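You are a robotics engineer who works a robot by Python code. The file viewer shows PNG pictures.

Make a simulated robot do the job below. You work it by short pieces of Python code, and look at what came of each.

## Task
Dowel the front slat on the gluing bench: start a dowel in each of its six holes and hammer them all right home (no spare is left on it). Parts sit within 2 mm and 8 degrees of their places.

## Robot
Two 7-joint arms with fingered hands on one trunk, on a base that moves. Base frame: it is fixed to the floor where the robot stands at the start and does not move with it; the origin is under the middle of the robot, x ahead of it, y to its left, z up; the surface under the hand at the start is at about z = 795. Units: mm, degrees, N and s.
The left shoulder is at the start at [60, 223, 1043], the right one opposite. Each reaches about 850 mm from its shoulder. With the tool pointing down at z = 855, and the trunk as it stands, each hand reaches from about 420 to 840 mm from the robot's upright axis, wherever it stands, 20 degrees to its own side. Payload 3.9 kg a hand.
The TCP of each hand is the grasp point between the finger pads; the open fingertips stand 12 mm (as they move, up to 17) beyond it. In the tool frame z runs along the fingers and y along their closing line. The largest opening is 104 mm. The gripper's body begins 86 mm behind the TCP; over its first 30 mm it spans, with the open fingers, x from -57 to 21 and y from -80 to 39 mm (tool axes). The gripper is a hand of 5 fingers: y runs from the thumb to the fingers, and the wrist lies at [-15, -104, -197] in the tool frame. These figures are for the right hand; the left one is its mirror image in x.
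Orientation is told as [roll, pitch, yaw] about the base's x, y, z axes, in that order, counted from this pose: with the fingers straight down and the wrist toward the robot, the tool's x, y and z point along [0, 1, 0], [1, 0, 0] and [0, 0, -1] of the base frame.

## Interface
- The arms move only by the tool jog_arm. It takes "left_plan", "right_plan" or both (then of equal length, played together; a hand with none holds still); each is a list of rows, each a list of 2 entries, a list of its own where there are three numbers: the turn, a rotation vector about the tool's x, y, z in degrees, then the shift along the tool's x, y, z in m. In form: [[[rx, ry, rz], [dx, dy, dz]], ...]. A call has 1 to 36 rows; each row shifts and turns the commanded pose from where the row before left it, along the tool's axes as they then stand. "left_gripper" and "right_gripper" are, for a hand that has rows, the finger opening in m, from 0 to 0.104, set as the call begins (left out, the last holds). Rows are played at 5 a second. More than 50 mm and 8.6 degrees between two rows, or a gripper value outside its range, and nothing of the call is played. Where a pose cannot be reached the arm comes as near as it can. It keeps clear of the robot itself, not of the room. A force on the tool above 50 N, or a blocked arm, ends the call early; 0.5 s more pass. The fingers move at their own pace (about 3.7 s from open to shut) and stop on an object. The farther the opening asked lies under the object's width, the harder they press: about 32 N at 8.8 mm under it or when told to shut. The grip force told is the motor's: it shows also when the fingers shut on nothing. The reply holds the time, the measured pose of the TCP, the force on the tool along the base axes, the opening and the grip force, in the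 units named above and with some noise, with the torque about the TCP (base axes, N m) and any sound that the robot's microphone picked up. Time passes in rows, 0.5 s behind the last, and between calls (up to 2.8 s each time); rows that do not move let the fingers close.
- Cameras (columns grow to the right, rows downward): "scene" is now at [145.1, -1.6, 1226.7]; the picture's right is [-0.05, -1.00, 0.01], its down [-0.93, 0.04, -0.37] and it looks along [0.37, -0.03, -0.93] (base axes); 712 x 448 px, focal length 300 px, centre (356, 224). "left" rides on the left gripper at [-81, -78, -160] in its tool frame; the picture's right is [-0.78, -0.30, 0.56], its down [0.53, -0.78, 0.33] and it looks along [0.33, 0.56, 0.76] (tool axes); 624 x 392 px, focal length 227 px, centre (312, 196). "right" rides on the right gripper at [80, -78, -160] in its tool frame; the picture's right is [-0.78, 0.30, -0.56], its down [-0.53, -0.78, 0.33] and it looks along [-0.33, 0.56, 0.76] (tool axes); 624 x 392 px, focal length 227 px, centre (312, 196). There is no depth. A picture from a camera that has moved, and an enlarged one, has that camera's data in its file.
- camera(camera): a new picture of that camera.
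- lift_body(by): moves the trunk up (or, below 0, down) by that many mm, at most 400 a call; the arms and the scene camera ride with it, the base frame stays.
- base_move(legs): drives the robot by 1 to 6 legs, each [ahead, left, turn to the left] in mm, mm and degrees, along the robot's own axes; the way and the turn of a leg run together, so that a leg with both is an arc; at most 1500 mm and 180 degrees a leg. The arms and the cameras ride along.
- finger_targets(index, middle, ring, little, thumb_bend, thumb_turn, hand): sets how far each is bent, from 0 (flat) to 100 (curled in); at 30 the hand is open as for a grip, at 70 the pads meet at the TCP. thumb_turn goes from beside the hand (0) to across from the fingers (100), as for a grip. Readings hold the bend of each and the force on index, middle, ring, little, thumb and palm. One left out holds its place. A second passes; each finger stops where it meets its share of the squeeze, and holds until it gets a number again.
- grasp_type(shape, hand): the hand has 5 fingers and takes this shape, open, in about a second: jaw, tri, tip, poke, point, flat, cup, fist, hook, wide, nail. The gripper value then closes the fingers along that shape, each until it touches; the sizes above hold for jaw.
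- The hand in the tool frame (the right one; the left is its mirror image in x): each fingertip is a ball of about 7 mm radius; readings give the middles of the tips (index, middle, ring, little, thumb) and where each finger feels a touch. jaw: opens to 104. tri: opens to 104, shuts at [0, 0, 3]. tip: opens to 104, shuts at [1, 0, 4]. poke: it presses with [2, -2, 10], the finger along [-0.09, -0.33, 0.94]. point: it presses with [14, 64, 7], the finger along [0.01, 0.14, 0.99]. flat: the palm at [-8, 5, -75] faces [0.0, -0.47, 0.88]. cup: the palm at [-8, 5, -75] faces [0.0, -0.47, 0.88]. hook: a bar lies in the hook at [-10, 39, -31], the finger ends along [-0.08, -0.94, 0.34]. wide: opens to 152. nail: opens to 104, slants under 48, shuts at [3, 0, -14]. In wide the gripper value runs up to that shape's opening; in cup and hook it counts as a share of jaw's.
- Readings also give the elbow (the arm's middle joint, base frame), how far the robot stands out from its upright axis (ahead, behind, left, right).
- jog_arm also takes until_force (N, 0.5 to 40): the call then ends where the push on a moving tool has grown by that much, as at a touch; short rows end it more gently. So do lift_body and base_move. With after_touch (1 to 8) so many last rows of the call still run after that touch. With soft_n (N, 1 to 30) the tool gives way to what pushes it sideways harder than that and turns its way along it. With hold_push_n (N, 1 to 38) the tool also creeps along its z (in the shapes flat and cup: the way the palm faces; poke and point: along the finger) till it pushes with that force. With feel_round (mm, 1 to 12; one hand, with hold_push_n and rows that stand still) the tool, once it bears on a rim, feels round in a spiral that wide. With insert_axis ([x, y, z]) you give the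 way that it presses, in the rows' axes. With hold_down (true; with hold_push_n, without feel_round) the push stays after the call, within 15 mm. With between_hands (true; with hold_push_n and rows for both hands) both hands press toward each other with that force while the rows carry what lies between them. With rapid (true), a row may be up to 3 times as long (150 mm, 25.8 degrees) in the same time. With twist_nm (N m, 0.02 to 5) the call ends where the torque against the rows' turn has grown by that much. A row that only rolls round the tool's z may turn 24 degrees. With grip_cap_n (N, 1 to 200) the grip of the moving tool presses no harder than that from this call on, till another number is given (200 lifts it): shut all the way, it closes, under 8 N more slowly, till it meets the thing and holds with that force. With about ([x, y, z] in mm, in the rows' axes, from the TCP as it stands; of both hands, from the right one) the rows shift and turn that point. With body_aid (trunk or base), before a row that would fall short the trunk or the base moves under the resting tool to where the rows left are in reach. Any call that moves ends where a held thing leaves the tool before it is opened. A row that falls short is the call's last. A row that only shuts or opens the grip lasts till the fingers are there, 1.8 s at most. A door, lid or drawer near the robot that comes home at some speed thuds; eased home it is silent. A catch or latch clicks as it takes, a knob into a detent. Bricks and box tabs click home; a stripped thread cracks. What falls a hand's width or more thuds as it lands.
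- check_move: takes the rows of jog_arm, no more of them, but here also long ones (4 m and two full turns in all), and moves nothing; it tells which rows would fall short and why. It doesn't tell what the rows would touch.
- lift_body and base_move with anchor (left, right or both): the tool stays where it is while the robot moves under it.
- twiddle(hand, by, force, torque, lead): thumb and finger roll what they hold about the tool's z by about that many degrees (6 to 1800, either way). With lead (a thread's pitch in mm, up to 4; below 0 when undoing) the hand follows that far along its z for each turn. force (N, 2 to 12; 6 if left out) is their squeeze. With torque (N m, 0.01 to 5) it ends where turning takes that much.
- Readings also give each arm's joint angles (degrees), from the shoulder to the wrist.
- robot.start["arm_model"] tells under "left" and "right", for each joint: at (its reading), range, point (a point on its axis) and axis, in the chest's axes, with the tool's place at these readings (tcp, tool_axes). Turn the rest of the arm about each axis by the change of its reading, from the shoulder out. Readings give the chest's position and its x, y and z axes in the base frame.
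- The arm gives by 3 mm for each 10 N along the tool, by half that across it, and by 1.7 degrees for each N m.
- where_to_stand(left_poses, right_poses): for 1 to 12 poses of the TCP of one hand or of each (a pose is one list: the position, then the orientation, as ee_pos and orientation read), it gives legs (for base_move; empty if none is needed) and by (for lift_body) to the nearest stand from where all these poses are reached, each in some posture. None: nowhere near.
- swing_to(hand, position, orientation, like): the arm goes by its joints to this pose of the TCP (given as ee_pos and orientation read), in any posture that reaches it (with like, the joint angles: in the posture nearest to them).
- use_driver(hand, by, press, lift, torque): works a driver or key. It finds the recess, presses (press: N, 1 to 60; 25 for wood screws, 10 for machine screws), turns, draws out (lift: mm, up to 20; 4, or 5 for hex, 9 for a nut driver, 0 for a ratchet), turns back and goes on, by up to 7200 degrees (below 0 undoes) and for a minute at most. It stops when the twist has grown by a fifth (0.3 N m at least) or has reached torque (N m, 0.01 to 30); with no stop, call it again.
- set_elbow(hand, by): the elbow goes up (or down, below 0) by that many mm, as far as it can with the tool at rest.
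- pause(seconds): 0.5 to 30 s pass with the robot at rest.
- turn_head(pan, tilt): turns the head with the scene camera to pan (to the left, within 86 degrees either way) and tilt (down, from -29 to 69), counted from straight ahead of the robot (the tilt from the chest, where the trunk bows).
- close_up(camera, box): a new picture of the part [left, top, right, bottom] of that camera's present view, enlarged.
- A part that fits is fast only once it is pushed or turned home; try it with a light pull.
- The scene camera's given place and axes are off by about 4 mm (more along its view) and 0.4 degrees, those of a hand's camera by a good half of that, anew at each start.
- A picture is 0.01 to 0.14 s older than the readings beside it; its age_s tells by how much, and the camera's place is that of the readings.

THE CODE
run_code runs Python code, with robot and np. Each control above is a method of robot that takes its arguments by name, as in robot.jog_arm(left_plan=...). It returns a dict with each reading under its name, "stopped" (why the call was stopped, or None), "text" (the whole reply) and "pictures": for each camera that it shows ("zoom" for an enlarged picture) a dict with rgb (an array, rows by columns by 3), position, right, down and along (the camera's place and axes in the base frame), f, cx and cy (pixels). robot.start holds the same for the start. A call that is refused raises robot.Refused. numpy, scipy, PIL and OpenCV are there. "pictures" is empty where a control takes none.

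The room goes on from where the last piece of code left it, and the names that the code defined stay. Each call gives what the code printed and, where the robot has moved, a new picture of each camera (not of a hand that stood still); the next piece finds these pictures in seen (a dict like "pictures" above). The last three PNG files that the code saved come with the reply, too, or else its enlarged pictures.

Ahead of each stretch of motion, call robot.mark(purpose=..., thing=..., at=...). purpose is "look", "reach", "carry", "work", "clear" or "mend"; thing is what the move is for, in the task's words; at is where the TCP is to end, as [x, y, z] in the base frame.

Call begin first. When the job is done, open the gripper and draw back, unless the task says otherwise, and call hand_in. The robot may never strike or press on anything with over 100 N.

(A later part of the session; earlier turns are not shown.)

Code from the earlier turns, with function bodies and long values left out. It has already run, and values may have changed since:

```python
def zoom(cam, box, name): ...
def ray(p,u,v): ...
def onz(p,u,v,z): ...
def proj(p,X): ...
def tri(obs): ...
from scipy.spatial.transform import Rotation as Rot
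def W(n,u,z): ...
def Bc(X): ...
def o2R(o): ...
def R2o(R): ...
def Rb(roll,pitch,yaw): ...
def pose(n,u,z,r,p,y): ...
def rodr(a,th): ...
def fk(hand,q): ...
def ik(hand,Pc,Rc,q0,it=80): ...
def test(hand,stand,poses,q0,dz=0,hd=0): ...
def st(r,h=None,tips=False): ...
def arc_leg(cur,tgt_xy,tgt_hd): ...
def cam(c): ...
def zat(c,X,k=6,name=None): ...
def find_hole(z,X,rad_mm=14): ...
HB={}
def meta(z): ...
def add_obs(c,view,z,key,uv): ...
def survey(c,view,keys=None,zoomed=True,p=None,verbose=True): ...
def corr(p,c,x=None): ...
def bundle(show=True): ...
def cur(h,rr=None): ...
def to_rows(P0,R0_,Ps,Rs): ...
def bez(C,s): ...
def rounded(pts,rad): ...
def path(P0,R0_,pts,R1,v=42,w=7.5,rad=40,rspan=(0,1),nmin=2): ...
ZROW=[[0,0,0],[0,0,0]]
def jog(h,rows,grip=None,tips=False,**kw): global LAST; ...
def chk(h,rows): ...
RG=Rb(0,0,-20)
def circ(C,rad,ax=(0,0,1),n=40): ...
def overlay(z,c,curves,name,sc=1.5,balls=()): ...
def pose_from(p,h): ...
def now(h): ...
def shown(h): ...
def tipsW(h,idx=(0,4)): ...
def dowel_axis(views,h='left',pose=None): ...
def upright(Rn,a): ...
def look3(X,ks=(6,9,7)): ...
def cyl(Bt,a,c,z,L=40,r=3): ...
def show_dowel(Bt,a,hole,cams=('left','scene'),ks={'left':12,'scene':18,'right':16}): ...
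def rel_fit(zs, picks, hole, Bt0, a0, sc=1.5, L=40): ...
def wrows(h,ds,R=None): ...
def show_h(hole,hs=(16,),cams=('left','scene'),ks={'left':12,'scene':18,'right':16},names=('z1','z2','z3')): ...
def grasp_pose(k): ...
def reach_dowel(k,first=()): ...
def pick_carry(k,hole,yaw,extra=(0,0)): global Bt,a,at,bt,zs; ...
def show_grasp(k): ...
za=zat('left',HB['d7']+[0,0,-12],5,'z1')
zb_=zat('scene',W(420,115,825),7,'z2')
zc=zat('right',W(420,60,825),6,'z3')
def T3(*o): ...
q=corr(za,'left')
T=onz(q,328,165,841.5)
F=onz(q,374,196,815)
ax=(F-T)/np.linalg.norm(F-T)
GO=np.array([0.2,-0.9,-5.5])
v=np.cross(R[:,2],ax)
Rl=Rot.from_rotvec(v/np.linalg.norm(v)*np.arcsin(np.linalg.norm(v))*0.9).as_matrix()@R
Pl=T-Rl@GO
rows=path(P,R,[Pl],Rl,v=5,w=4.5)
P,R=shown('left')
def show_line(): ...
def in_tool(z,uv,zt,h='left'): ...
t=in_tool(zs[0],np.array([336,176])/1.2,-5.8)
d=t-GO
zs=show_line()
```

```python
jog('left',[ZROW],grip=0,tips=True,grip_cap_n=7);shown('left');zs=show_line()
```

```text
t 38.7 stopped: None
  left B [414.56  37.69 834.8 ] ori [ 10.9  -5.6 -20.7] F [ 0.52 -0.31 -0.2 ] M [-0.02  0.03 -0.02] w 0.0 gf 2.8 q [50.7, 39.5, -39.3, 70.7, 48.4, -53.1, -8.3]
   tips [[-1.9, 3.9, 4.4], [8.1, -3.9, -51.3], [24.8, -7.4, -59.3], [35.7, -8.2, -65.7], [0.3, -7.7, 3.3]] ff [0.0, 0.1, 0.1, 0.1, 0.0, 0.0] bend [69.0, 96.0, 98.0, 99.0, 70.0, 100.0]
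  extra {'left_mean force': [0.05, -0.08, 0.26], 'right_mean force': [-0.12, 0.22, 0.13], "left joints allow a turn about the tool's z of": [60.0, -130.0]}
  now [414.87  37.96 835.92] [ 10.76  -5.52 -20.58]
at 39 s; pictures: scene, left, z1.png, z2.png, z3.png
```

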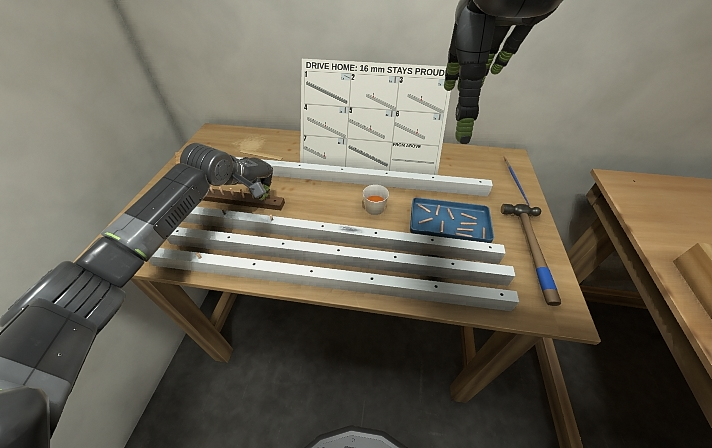

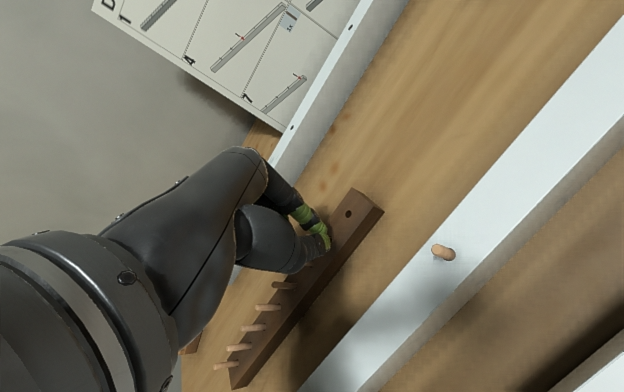

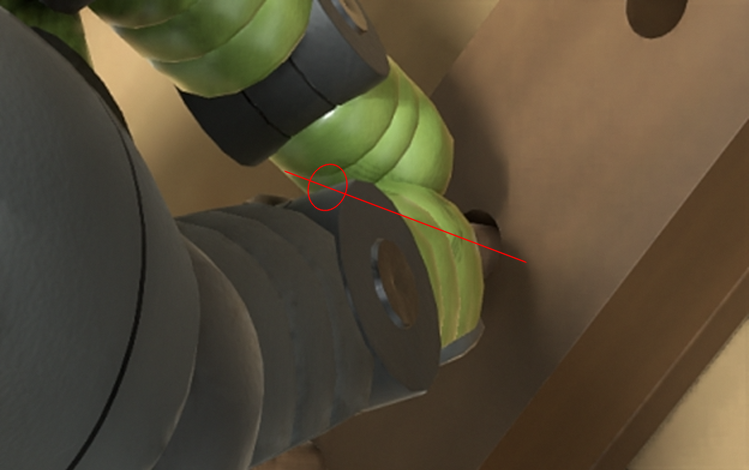

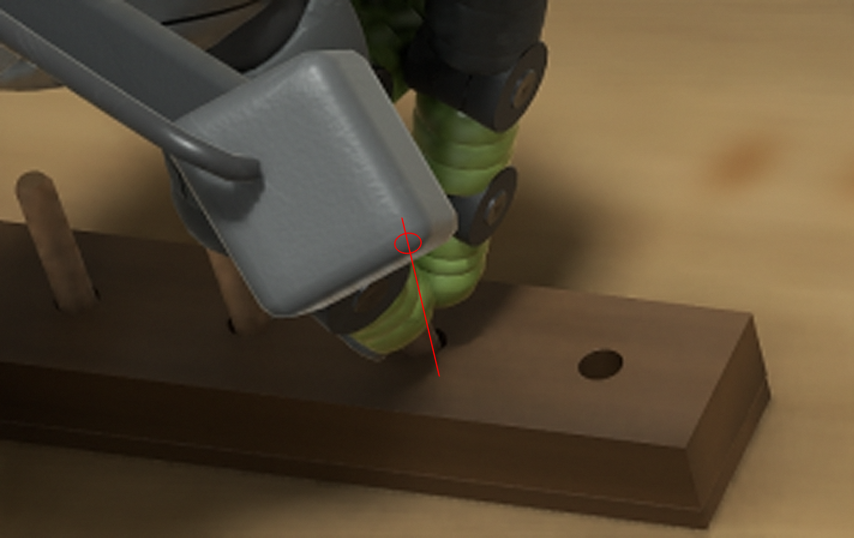

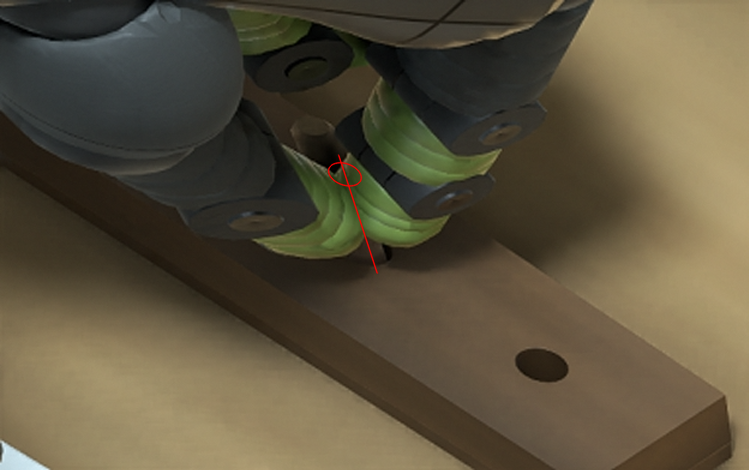

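```python
jog('left',[ZROW],grip=20)
P,R=now('left')
jog('left',path(P,R,[W(418,42,866)],RG,v=12,w=5,rspan=(.2,1)))
LAST=robot.grasp_type(shape='tri',hand='left');st(LAST,'left',True)
jog('left',[ZROW],grip=16,tips=True)
za,zb_,zc=look3(HB['d7']+[0,0,0],ks=(5,9,7))
```

```text
t 39.7 stopped: None
  left B [414.63  37.87 834.7 ] ori [ 10.9  -5.6 -20.7] F [ 0.28 -0.65 -0.1 ] M [ 0.02 -0.01  0.01] w 18.2 gf 0.1 q [50.7, 39.5, -39.3, 70.7, 48.4, -53.1, -8.3]
  extra {'left_mean force': [-0.11, -0.34, 0.15], 'right_mean force': [-0.02, -0.31, 0.3], "left joints allow a turn about the tool's z of": [60.0, -130.0]}
t 41.8 stopped: None
  left B [416.91  43.1  866.5 ] ori [  0.2  -0.3 -20.2] F [0.27 0.97 0.3 ] M [0.   0.01 0.  ] w 18.2 gf 0.2 q [58.9, 36.9, -37.2, 59.6, 60.5, -63.7, -15.6]
  extra {"left joints allow a turn about the tool's z of": [30.0, -110.0]}
t 42.7 stopped: None
  left B [416.96  42.97 866.1 ] ori [  0.2  -0.3 -20.2] F [ 0.56 -0.76 -0.1 ] M [-0.01  0.    0.  ] w 99.6 gf 0.0 q [58.9, 36.9, -37.3, 59.6, 60.5, -63.6, -15.6]
   tips [[-8.2, 56.6, 2.6], [9.7, 51.7, 3.9], [24.5, -7.2, -55.7], [35.4, -8.1, -61.8], [0.1, -58.0, 2.0]] ff [0.0, 0.1, 0.0, 0.1, 0.0, 0.0] bend [31.0, 35.0, 95.0, 96.0, 30.0, 98.0]
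t 45.3 stopped: None
  left B [416.96  42.97 866.2 ] ori [  0.2  -0.3 -20.2] F [ 0.1  -0.58 -0.5 ] M [-0.01 -0.01  0.  ] w 15.1 gf 0.1 q [58.9, 36.9, -37.3, 59.6, 60.5, -63.6, -15.6]
   tips [[-8.0, 15.1, 4.2], [9.5, 15.4, 3.0], [25.0, -6.7, -54.6], [37.5, -8.5, -60.5], [0.3, -16.2, 2.3]] ff [0.0, 0.0, 0.1, 0.0, 0.0, 0.0] bend [64.0, 65.0, 95.0, 96.0, 65.0, 100.0]
  extra {'left_mean force': [-0.21, -0.04, 0.11], 'right_mean force': [-0.03, 0.04, 0.09], "left joints allow a turn about the tool's z of": [30.0, -110.0]}
at 45 s; pictures: scene, left, z1.png, z2.png, z3.png
```

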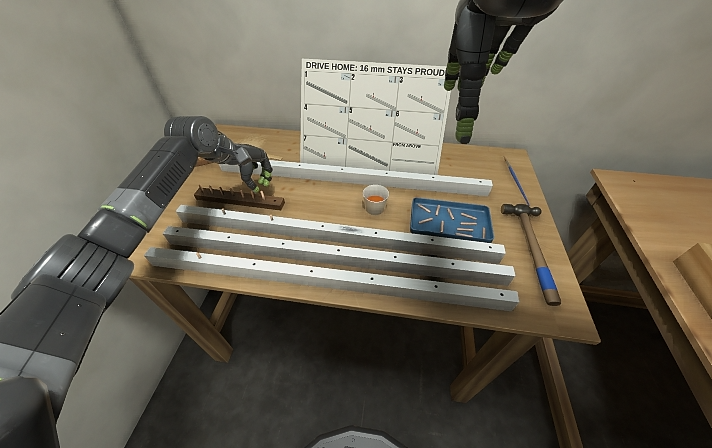

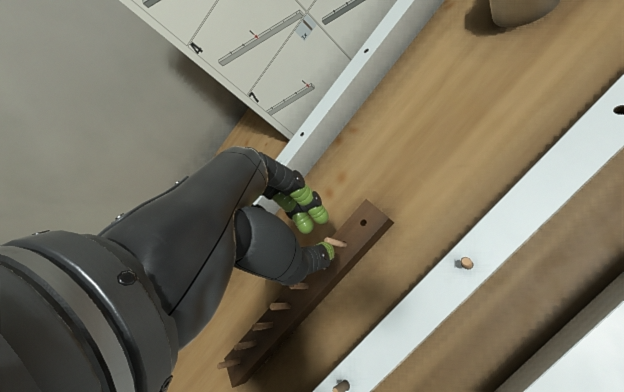

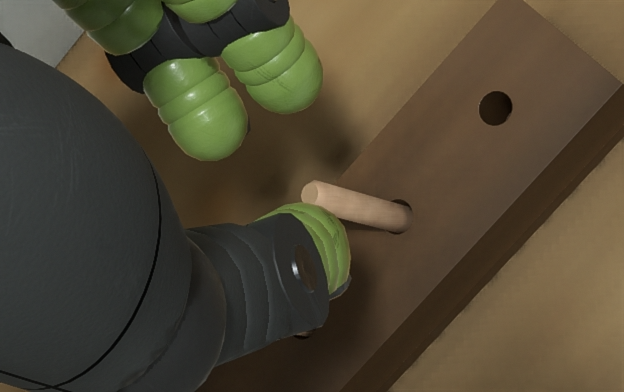

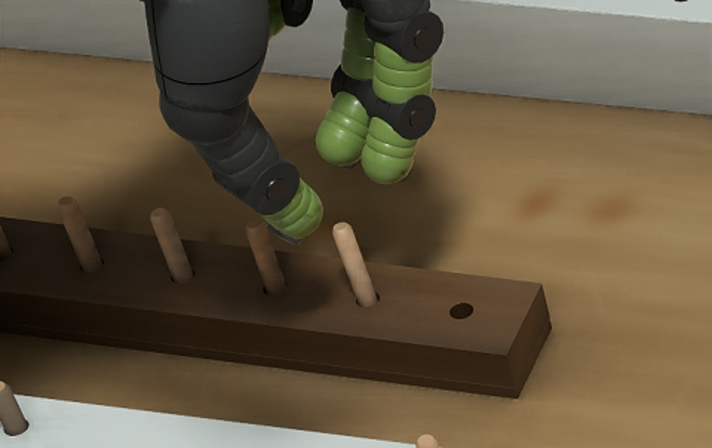

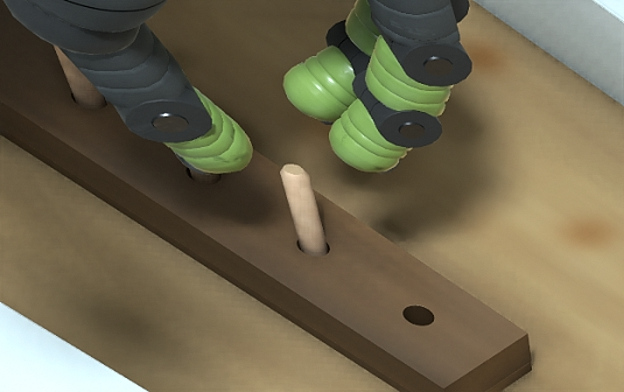

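```python
P,R=now('left')
for z,t,f in [(zb_,(340.5,227),(368,300)),(zc,(292,170),(314,246.5)),(za,(310,194),(398,216.5))]:
    q=corr(z,z['cam']);T,F=onz(q,*t,841.7),onz(q,*f,815.3)
    print(z['cam'],Bc(T),Bc(F),'lean',Bc(T-F))
q=corr(zb_,'scene')
for k,uv in (('d6',(256,225)),('d5',(160,213)),('d4',(67,201))): print(k,Bc(onz(q,*uv,841.8)))
GO=np.array([0.7,1.2,-5.5])
HB['d7']=T+(F-T)*0.3;HB['d7'][2]=841.7
Pg=HB['d7']-RG@GO
jog('left',path(P,R,[Pg+[0,0,16],Pg],RG,v=9,rad=8),tips=True);shown('left');zs=show_line()
```

```text
scene [420.04  45.97 841.7 ] [416.89  42.5  815.3 ] lean [ 3.15  3.47 26.4 ]
right [420.01  45.34 841.7 ] [416.94  41.65 815.3 ] lean [ 3.07  3.69 26.4 ]
left [420.54  45.71 841.7 ] [416.93  42.06 815.3 ] lean [ 3.61  3.65 26.4 ]
d6 [417.    71.22 841.8 ]
d5 [417.82 101.82 841.8 ]
d4 [418.78 131.8  841.8 ]
t 47.1 stopped: None
  left B [417.16  44.83 836.7 ] ori [  0.1  -0.1 -19.6] F [-0.04 -0.09  0.4 ] M [-0.03 -0.01  0.  ] w 15.0 gf 0.0 q [57.0, 35.7, -37.1, 56.4, 60.4, -60.3, -17.7]
   tips [[-8.0, 15.1, 4.2], [9.5, 15.4, 3.0], [25.0, -6.7, -54.6], [37.5, -8.5, -60.5], [0.3, -16.2, 2.3]] ff [0.0, 0.1, 0.0, 0.0, 0.0, 0.0] bend [64.0, 64.0, 95.0, 96.0, 65.0, 100.0]
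  extra {"left joints allow a turn about the tool's z of": [30.0, -110.0]}
  now [419.19  43.8  835.63] [ -0.01  -0.13 -19.78]
at 47 s; pictures: scene, left, z1.png, z2.png, z3.png
```

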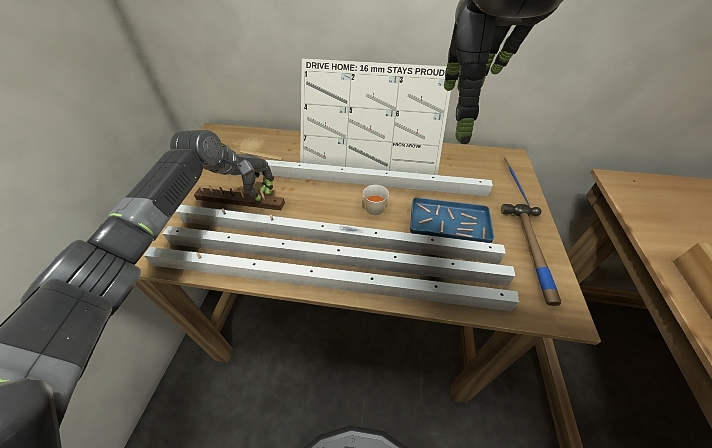

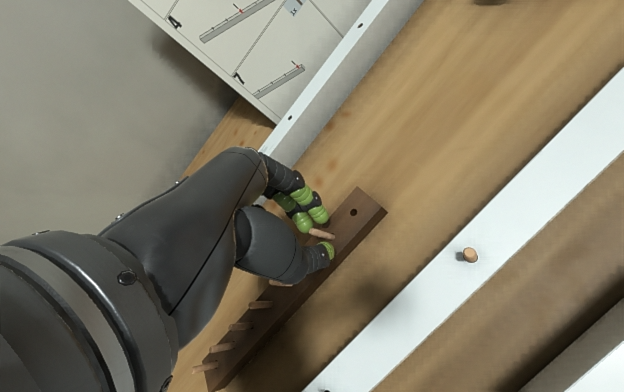

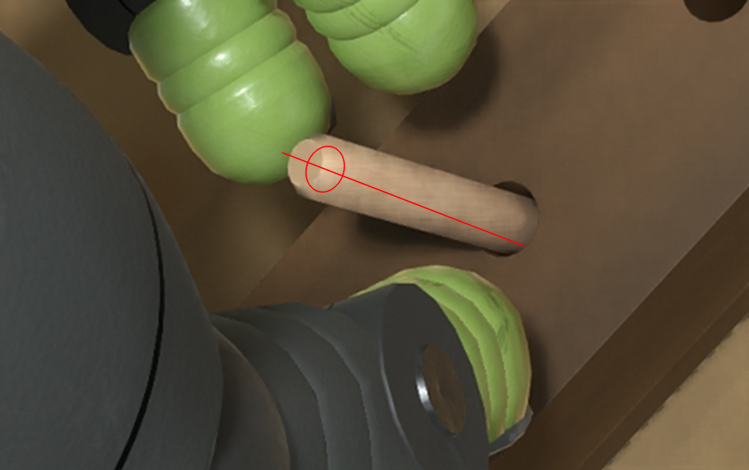

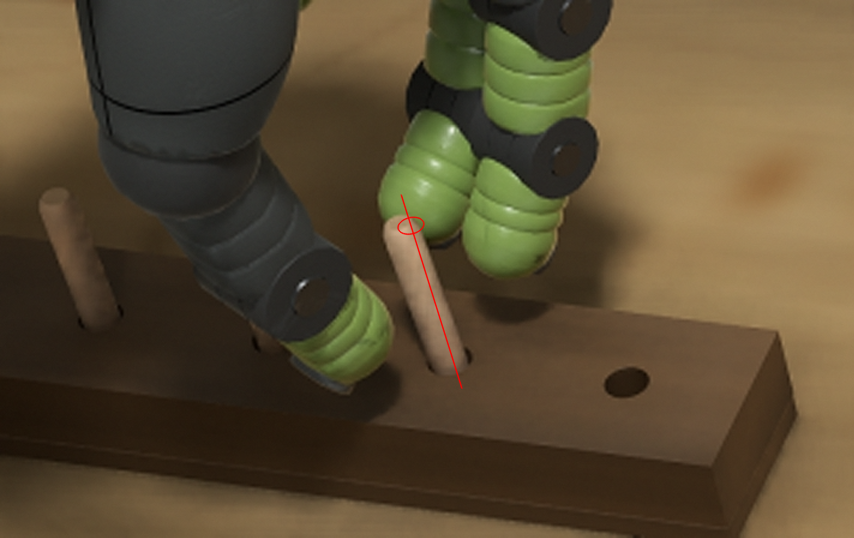

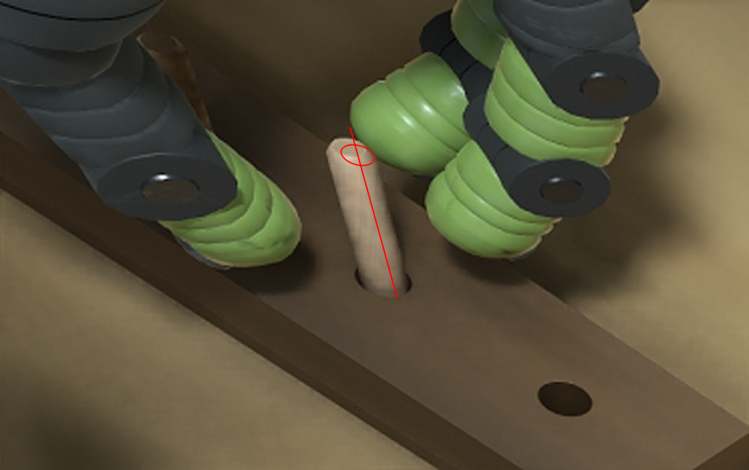

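```python
jog('left',[ZROW],grip=1,tips=True);shown('left');zs=show_line()
```

```text
t 48.7 stopped: None
  left B [417.86  45.52 836.9 ] ori [  0.1  -0.1 -19.6] F [-0.21  0.83  0.2 ] M [-0.01  0.01  0.01] w 0.7 gf 6.6 q [57.1, 35.7, -37.1, 56.4, 60.4, -60.4, -17.7]
   tips [[-8.1, 5.1, 3.0], [9.1, 4.7, 3.4], [25.0, -6.9, -59.4], [35.5, -7.9, -66.3], [0.1, -2.0, 0.4]] ff [0.0, 2.5, 0.1, 0.1, 0.1, 0.1] bend [71.0, 71.0, 98.0, 99.0, 72.0, 100.0]
  extra {'left_mean force': [-0.13, -0.17, -0.04], 'left_touch': [None, [3.5, 6.2, -0.2], None, None, None], 'right_mean force': [-0.18, 0.25, -0.16], "left joints allow a turn about the tool's z of": [30.0, -110.0]}
  now [418.57  45.84 836.92] [  0.05   0.   -19.68]
at 49 s; pictures: scene, left, z1.png, z2.png, z3.png
```

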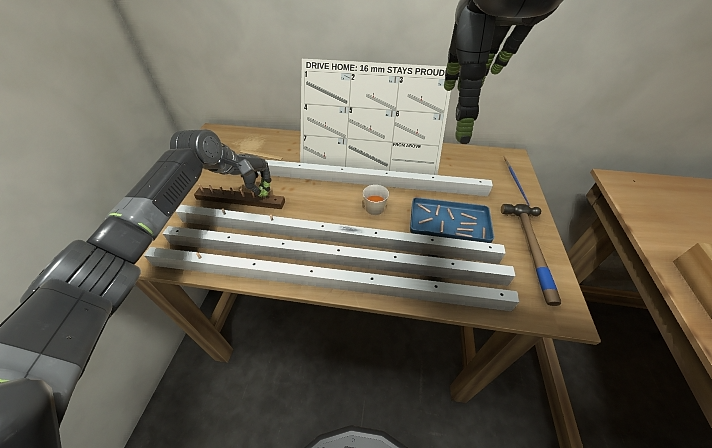

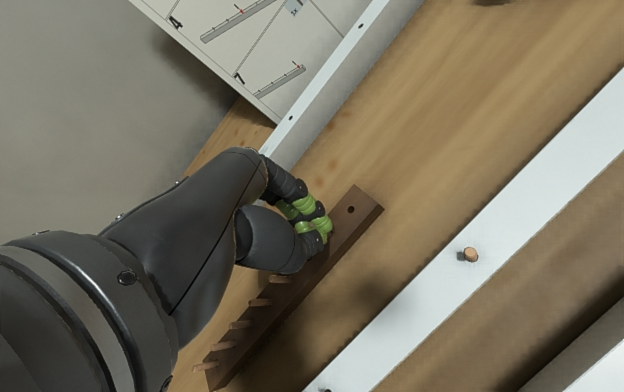

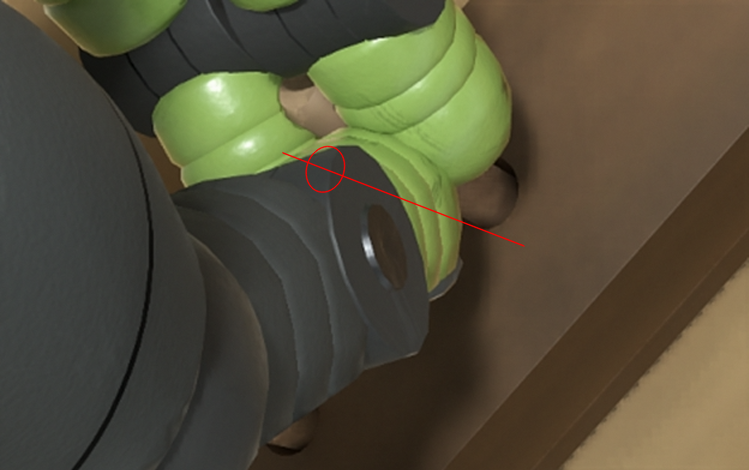

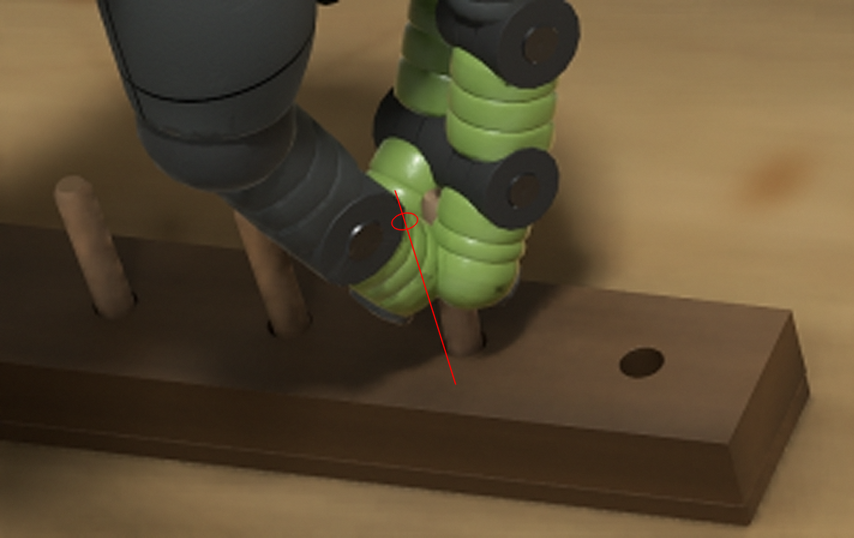

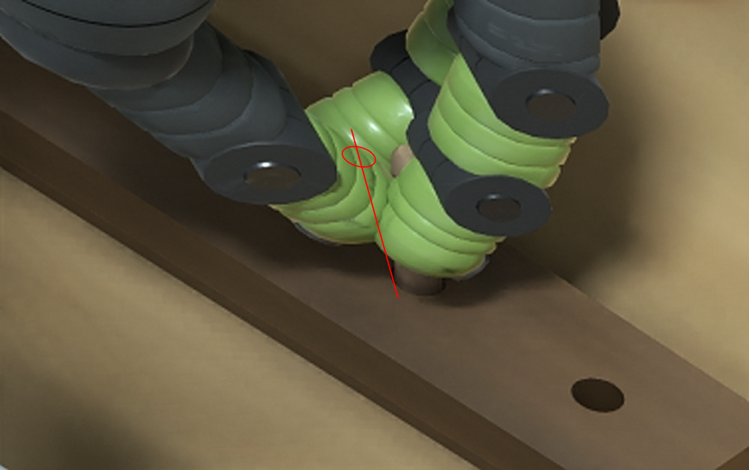

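```python
def fing(h='left',**kw):
    global LAST
    LAST=robot.finger_targets(hand=h,**kw);st(LAST,h,True);return LAST
fing(index=62,thumb_bend=60)
za,zb_,zc=look3(HB['d7']+[0,0,-8],ks=(6,10,8))
```

```text
t 50.1 stopped: None
  left B [417.97  45.26 837.  ] ori [  0.1  -0.1 -19.6] F [-0.03 -1.17  0.6 ] M [-0.01  0.03  0.  ] w 19.2 gf 2.4 q [57.1, 35.7, -37.1, 56.4, 60.4, -60.4, -17.7]
   tips [[-7.8, 12.0, 3.2], [9.1, 1.7, 0.7], [25.4, -7.2, -63.1], [36.7, -7.8, -69.4], [2.0, -21.3, 3.4]] ff [2.6, 2.3, 0.0, 0.1, 0.0, 0.1] bend [68.0, 72.0, 100.0, 100.0, 62.0, 100.0]
  extra {'left_mean force': [-0.24, -0.3, 0.11], 'left_touch': [[-3.0, 11.7, 2.6], [3.2, 10.8, -3.1], None, None, None], 'right_mean force': [0.0, -0.02, -0.06]}
at 51 s; pictures: scene, left, z1.png, z2.png, z3.png
```

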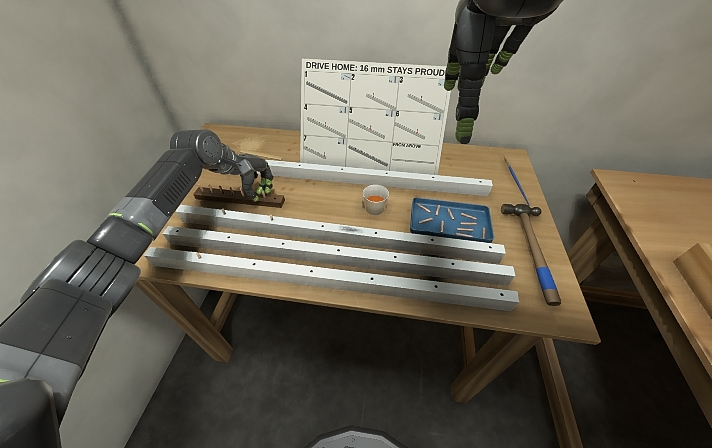

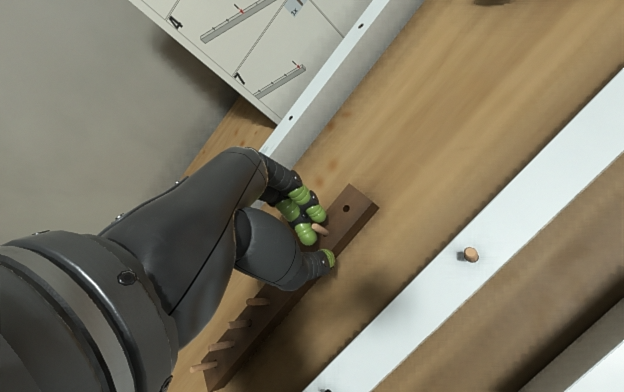

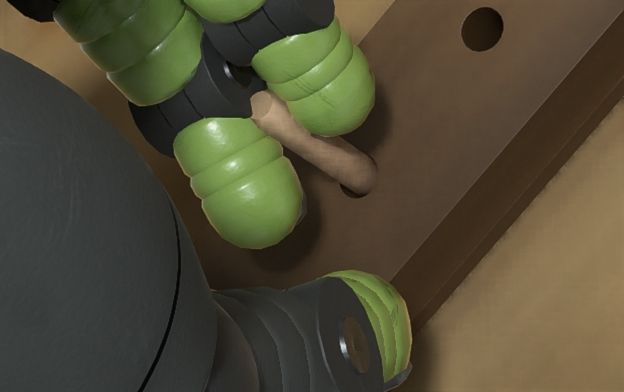

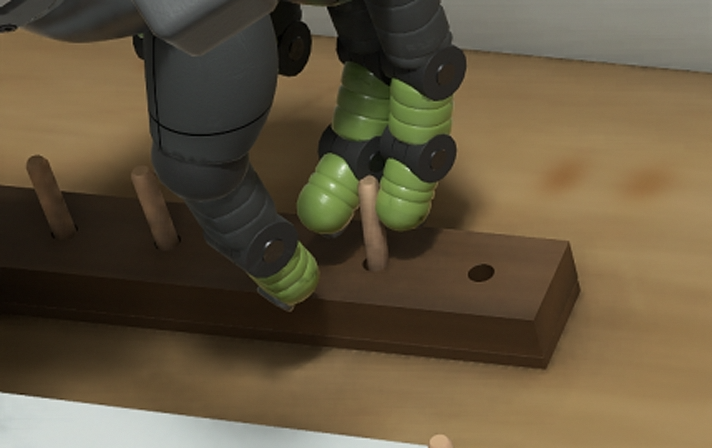

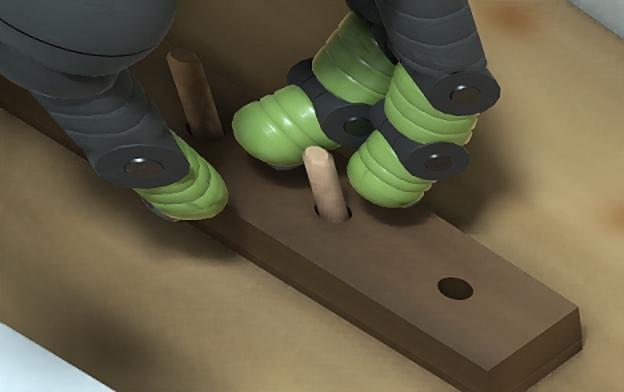

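```python
jog('left',[[[0,0,0],[0.0008,0,-0.006]],[[0,0,0],[0,0,-0.011]],[[0,0,0],[0,0,-0.009]]])
LAST=robot.grasp_type(shape='tip',hand='left');st(LAST,'left',True)
fing(index=66,middle=66,thumb_bend=62)
za,zb_,zc=look3(HB['d7']+[0,0,5],ks=(6,10,8))
```

```text
t 51.8 stopped: None
  left B [420.11  45.5  862.7 ] ori [  0.1  -0.1 -19.6] F [ 0.58 -0.44 -0.5 ] M [-0.01 -0.05  0.  ] w 24.7 gf 0.0 q [59.2, 36.4, -36.7, 57.7, 60.3, -63.4, -16.6]
  extra {"left joints allow a turn about the tool's z of": [30.0, -110.0]}
t 52.7 stopped: None
  left B [418.83  47.18 862.7 ] ori [  0.1  -0.1 -19.6] F [ 0.72  0.47 -0.9 ] M [ 0.04  0.02 -0.01] w 95.3 gf 0.2 q [59.1, 36.5, -36.7, 57.9, 60.4, -63.4, -16.6]
   tips [[-1.4, 54.9, 3.0], [8.9, -3.8, -46.6], [24.7, -7.7, -56.3], [35.2, -8.6, -64.4], [0.3, -57.4, 1.9]] ff [0.1, 0.0, 0.0, 0.0, 0.1, 0.0] bend [32.0, 93.0, 96.0, 98.0, 33.0, 97.0]
t 54.0 stopped: None
  left B [418.93  47.14 862.8 ] ori [  0.1  -0.1 -19.6] F [ 0.3   0.21 -0.1 ] M [0.04 0.01 0.01] w 58.6 gf 0.1 q [59.1, 36.5, -36.7, 57.9, 60.4, -63.4, -16.6]
   tips [[-8.0, 37.2, 8.2], [9.9, -2.3, -36.3], [25.3, -7.0, -55.5], [36.2, -7.9, -62.9], [-2.9, -35.7, 5.8]] ff [0.0, 0.1, 0.1, 0.0, 0.0, 0.0] bend [43.0, 87.0, 95.0, 97.0, 35.0, 97.0]
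  extra {'left_mean force': [-0.13, -0.06, 0.0], 'right_mean force': [-0.1, -0.22, 0.0]}
at 54 s; pictures: scene, left, z1.png, z2.png, z3.png
```

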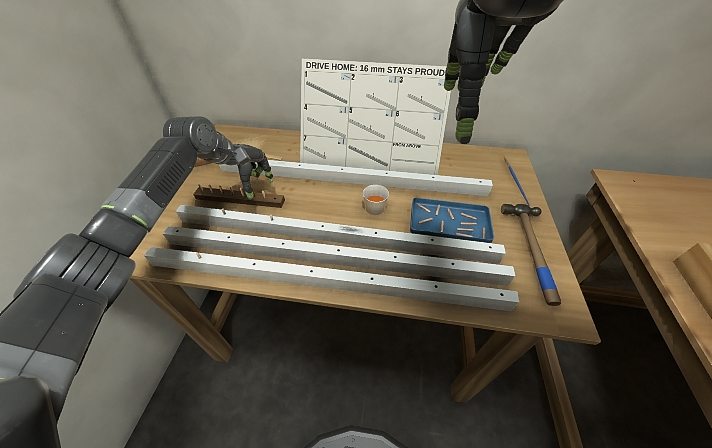

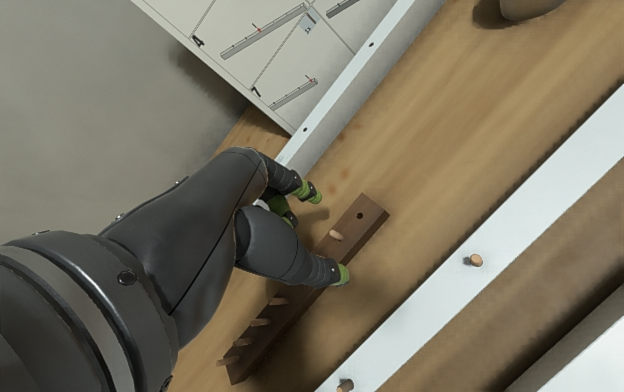

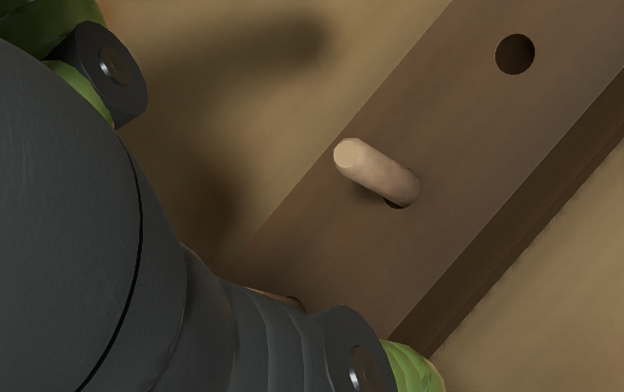

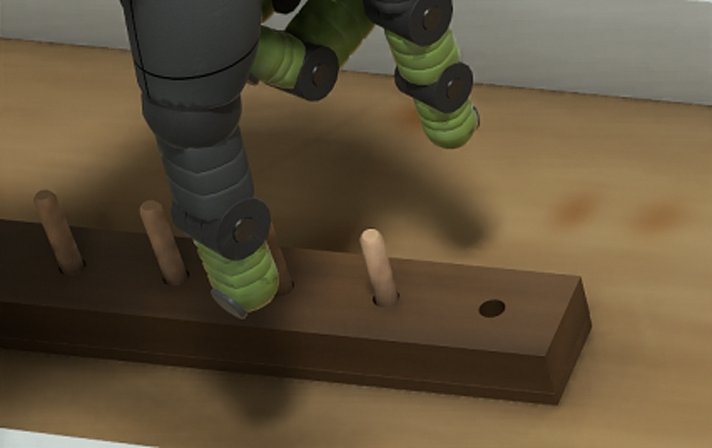

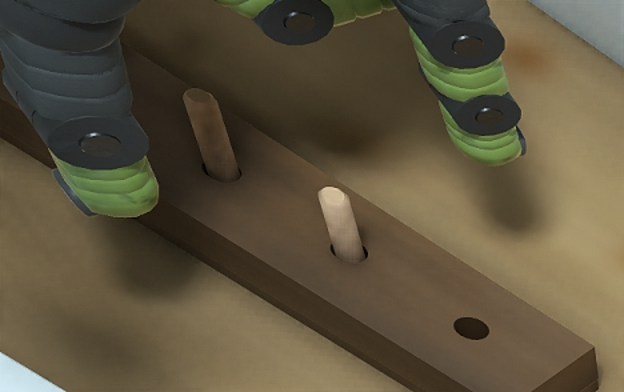

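```python
jog('left',[ZROW],grip=8,tips=True)
fing(middle=67,thumb_bend=63)
LAST=robot.pause(seconds=1.5);st(LAST,'left',True)
za,zb_,zc=look3(HB['d7']+[0,0,10],ks=(6,10,8))
```

```text
t 56.4 stopped: None
  left B [418.93  47.14 862.8 ] ori [  0.1  -0.1 -19.6] F [-0.32  0.02 -0.2 ] M [-0.02 -0.03 -0.01] w 8.4 gf 0.1 q [59.1, 36.5, -36.7, 57.9, 60.4, -63.4, -16.6]
   tips [[-0.2, 8.7, 3.6], [9.4, -4.3, -46.5], [25.4, -7.2, -55.0], [36.2, -8.7, -61.8], [-0.2, -12.2, 2.3]] ff [0.0, 0.0, 0.1, 0.0, 0.1, 0.0] bend [69.0, 93.0, 95.0, 96.0, 67.0, 100.0]
  extra {'left_mean force': [-0.07, -0.05, 0.21], 'right_mean force': [-0.04, 0.04, 0.01], "left joints allow a turn about the tool's z of": [30.0, -110.0]}
t 57.8 stopped: None
  left B [418.93  47.14 862.8 ] ori [  0.1  -0.1 -19.6] F [ 0.3  -0.33  0.6 ] M [-0.    0.02  0.02] w 13.0 gf 0.0 q [59.1, 36.5, -36.7, 57.9, 60.4, -63.4, -16.6]
   tips [[-1.3, 9.9, 3.9], [9.5, -1.0, -37.4], [25.4, -7.2, -55.0], [36.7, -7.8, -62.1], [1.0, -17.1, 3.4]] ff [0.0, 0.0, 0.1, 0.1, 0.0, 0.0] bend [66.0, 87.0, 95.0, 96.0, 65.0, 100.0]
  extra {'left_mean force': [-0.1, -0.21, -0.09], 'right_mean force': [0.15, -0.07, 0.07]}
t 59.2 stopped: None
  left B [418.93  47.14 862.8 ] ori [  0.1  -0.1 -19.6] F [ 0.41 -0.05  0.  ] M [-0.04 -0.01 -0.01] w 13.0 gf 0.1 q [59.1, 36.5, -36.7, 57.9, 60.4, -63.4, -16.6]
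   tips [[-1.3, 9.9, 3.9], [9.5, -2.8, -30.0], [25.4, -7.2, -55.0], [36.7, -7.8, -62.1], [1.0, -17.1, 3.4]] ff [0.0, 0.0, 0.0, 0.0, 0.1, 0.0] bend [66.0, 83.0, 95.0, 96.0, 65.0, 100.0]
  extra {'left_mean force': [0.1, 0.06, -0.07], 'right_mean force': [0.0, 0.08, -0.09]}
at 59 s; pictures: scene, left, z1.png, z2.png, z3.png
```

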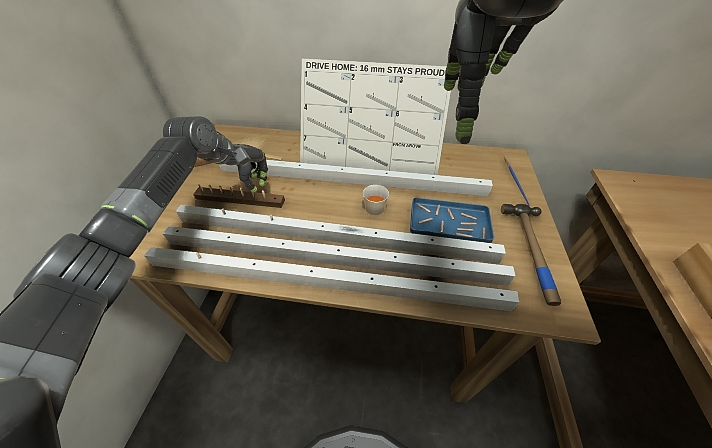

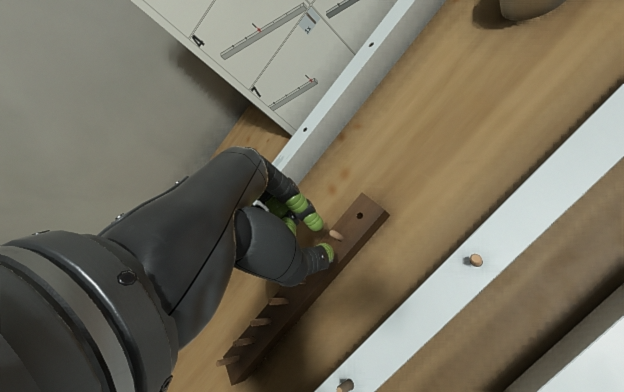

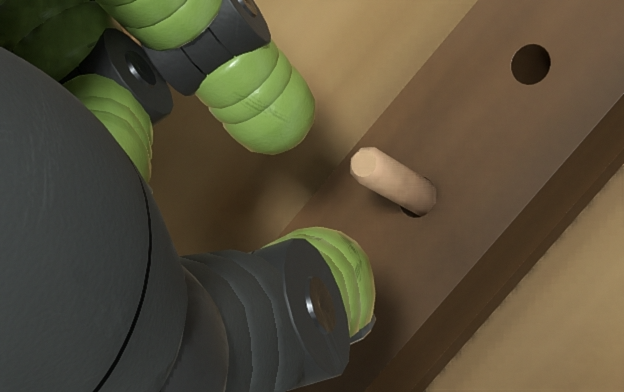

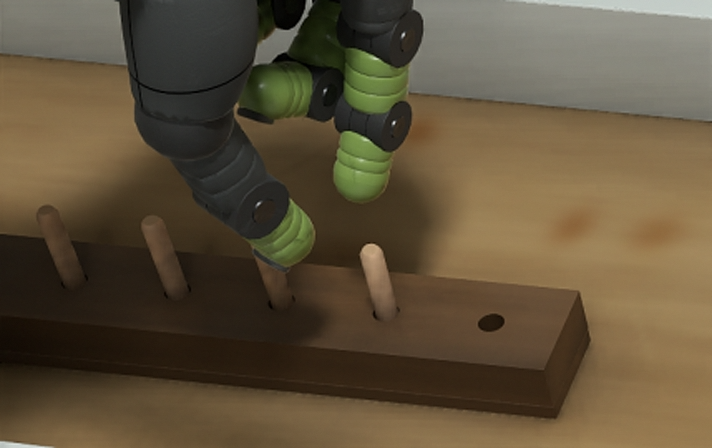

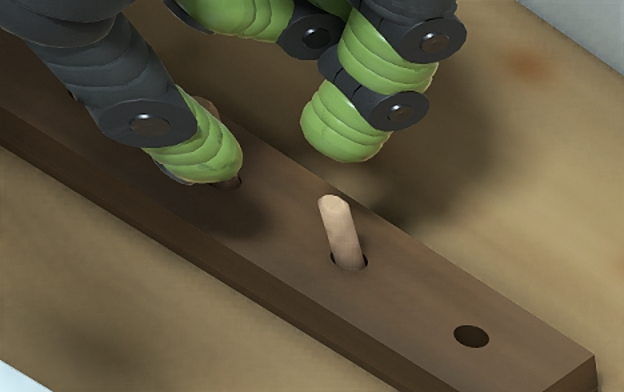

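```python
LAST=robot.pause(seconds=5.5);st(LAST,'left',True)
za,zb_,zc=look3(HB['d7']+[0,0,10],ks=(6,10,8))
```

```text
t 64.8 stopped: None
  left B [418.93  47.14 862.8 ] ori [  0.1  -0.1 -19.6] F [ 0.43 -0.28  0.8 ] M [0.03 0.03 0.  ] w 12.9 gf 0.2 q [59.1, 36.5, -36.7, 57.9, 60.4, -63.4, -16.6]
   tips [[-1.3, 9.9, 3.9], [9.4, 0.3, -9.7], [25.4, -7.2, -55.0], [36.7, -7.8, -62.1], [1.0, -17.1, 3.4]] ff [0.0, 0.0, 0.1, 0.0, 0.0, 0.1] bend [66.0, 76.0, 95.0, 96.0, 64.0, 100.0]
  extra {'left_mean force': [0.08, 0.03, -0.04], 'right_mean force': [-0.09, 0.06, 0.03]}
at 65 s; pictures: scene, z1.png, z2.png, z3.png
```

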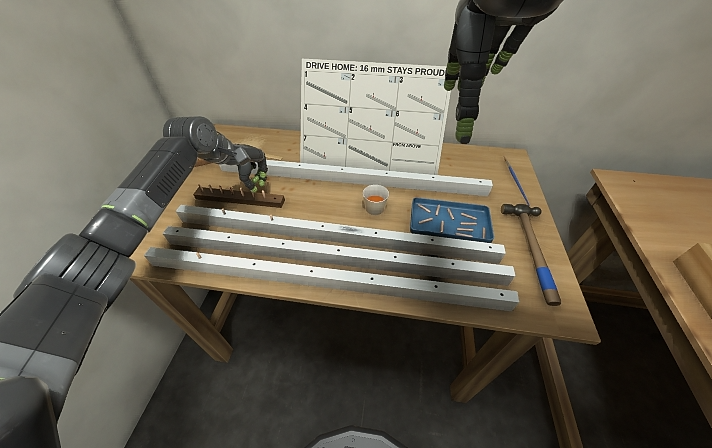

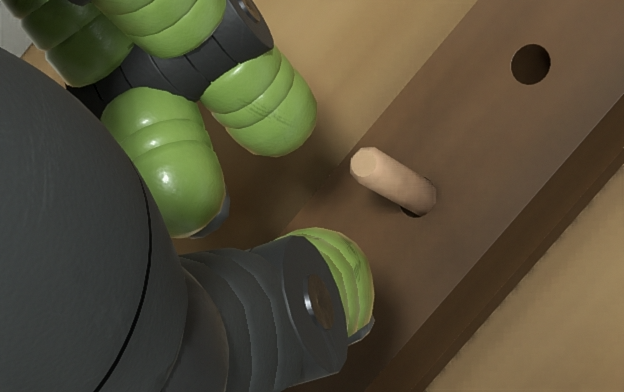

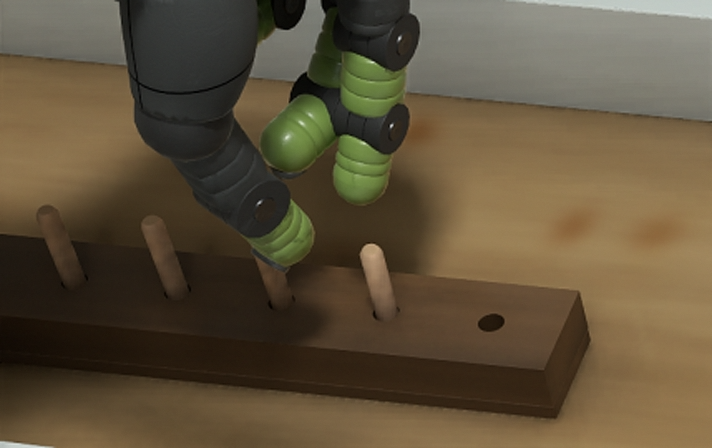

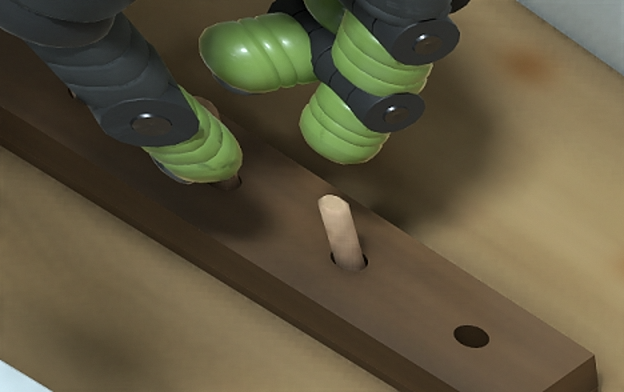

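```python
fing(middle=67)
if LAST['left_bend'][1]>69:
    LAST=robot.pause(seconds=3);st(LAST,'left',True)
za,zb_,zc=look3(HB['d7']+[0,0,10],ks=(6,10,8))
```

```text
t 66.1 stopped: None
  left B [418.93  47.14 862.8 ] ori [  0.1  -0.1 -19.6] F [-0.17 -0.15  0.  ] M [ 0.03  0.02 -0.01] w 12.9 gf 0.1 q [59.1, 36.5, -36.7, 57.9, 60.4, -63.4, -16.6]
   tips [[-1.3, 9.9, 3.9], [9.8, 3.0, -5.5], [25.4, -7.2, -55.0], [36.7, -7.8, -62.1], [1.0, -17.1, 3.4]] ff [0.0, 0.1, 0.1, 0.0, 0.0, 0.1] bend [66.0, 74.0, 95.0, 96.0, 64.0, 100.0]
  extra {'left_mean force': [0.11, 0.03, 0.02], 'right_mean force': [0.02, -0.14, 0.11]}
t 69.1 stopped: None
  left B [418.93  47.14 862.8 ] ori [  0.1  -0.1 -19.6] F [ 0.69 -0.16  0.1 ] M [ 0.01 -0.03  0.  ] w 12.9 gf 0.1 q [59.1, 36.5, -36.7, 57.9, 60.4, -63.4, -16.6]
   tips [[-1.3, 9.9, 3.9], [11.3, 9.2, 2.3], [25.4, -7.2, -55.0], [36.7, -7.8, -62.1], [1.0, -17.1, 3.4]] ff [0.0, 0.0, 0.0, 0.0, 0.0, 0.0] bend [66.0, 70.0, 95.0, 96.0, 64.0, 100.0]
  extra {'left_mean force': [0.07, -0.14, -0.1], 'right_mean force': [0.01, -0.08, 0.01]}
at 69 s; pictures: scene, z1.png, z2.png, z3.png
```

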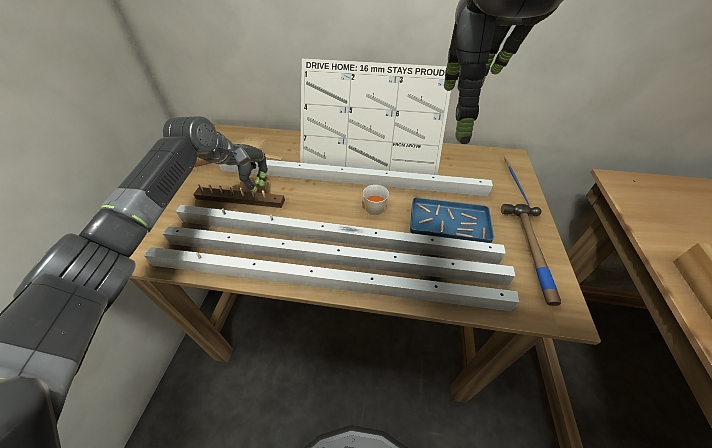

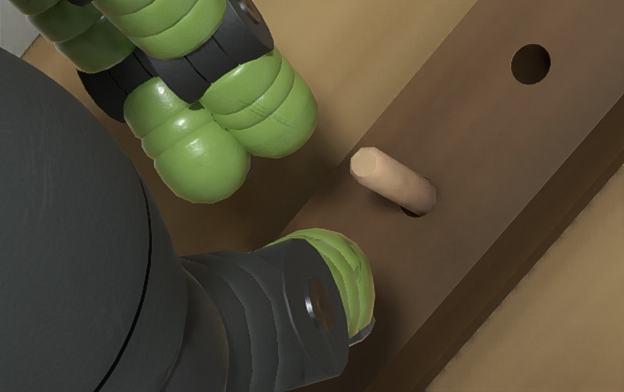

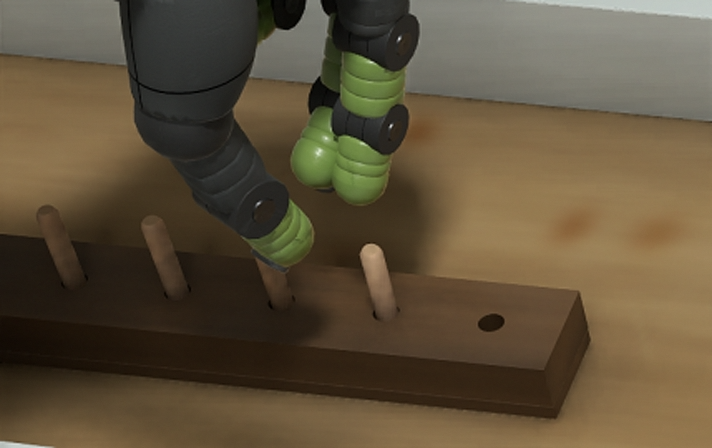

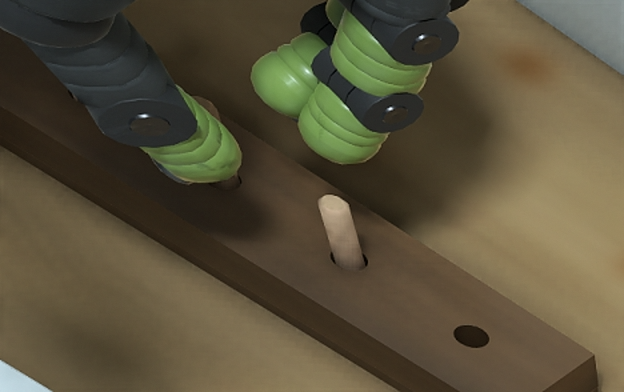

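```python
for z,t,f,h8 in [(zb_,(370.5,248.5),(385.5,314.5),(491,322.5)),(zc,(332,202),(349,261),(471.5,336)),(za,(364,162),(415,197),(531,64.5))]:
    q=corr(z,z['cam']);T,F,H=onz(q,*t,841.7),onz(q,*f,815.3),onz(q,*h8,815.3)
    print(z['cam'],Bc(T),Bc(F),Bc(H),'lean',Bc(T-F))
fing(middle=70)
cam('scene');cam('left')
zr=zat('scene',W(420,115,825),7,'z1');zl=zat('left',W(420,130,825),4,'z2')
```

```text
scene [422.15  42.04 841.7 ] [424.36  44.94 815.3 ] [425.63  15.22 815.3 ] lean [-2.21 -2.9  26.4 ]
right [421.75  41.43 841.7 ] [424.48  43.96 815.3 ] [425.44  14.44 815.3 ] lean [-2.72 -2.53 26.4 ]
left [421.47  40.85 841.7 ] [424.81  44.31 815.3 ] [424.81  14.11 815.3 ] lean [-3.34 -3.45 26.4 ]
t 70.2 stopped: None
  left B [418.93  47.14 862.8 ] ori [  0.1  -0.1 -19.6] F [0.15 0.37 0.4 ] M [ 0.03  0.03 -0.02] w 12.5 gf 0.1 q [59.1, 36.5, -36.7, 57.9, 60.4, -63.4, -16.6]
   tips [[-1.0, 9.9, 3.7], [11.1, 7.4, 3.5], [25.4, -7.2, -55.0], [36.7, -7.8, -62.1], [1.0, -17.1, 3.4]] ff [0.0, 0.1, 0.0, 0.0, 0.1, 0.0] bend [67.0, 70.0, 95.0, 96.0, 64.0, 100.0]
  extra {'left_mean force': [0.08, -0.05, 0.4], 'right_mean force': [-0.09, 0.11, -0.1]}
at 70 s; pictures: scene, z1.png, z2.png
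```

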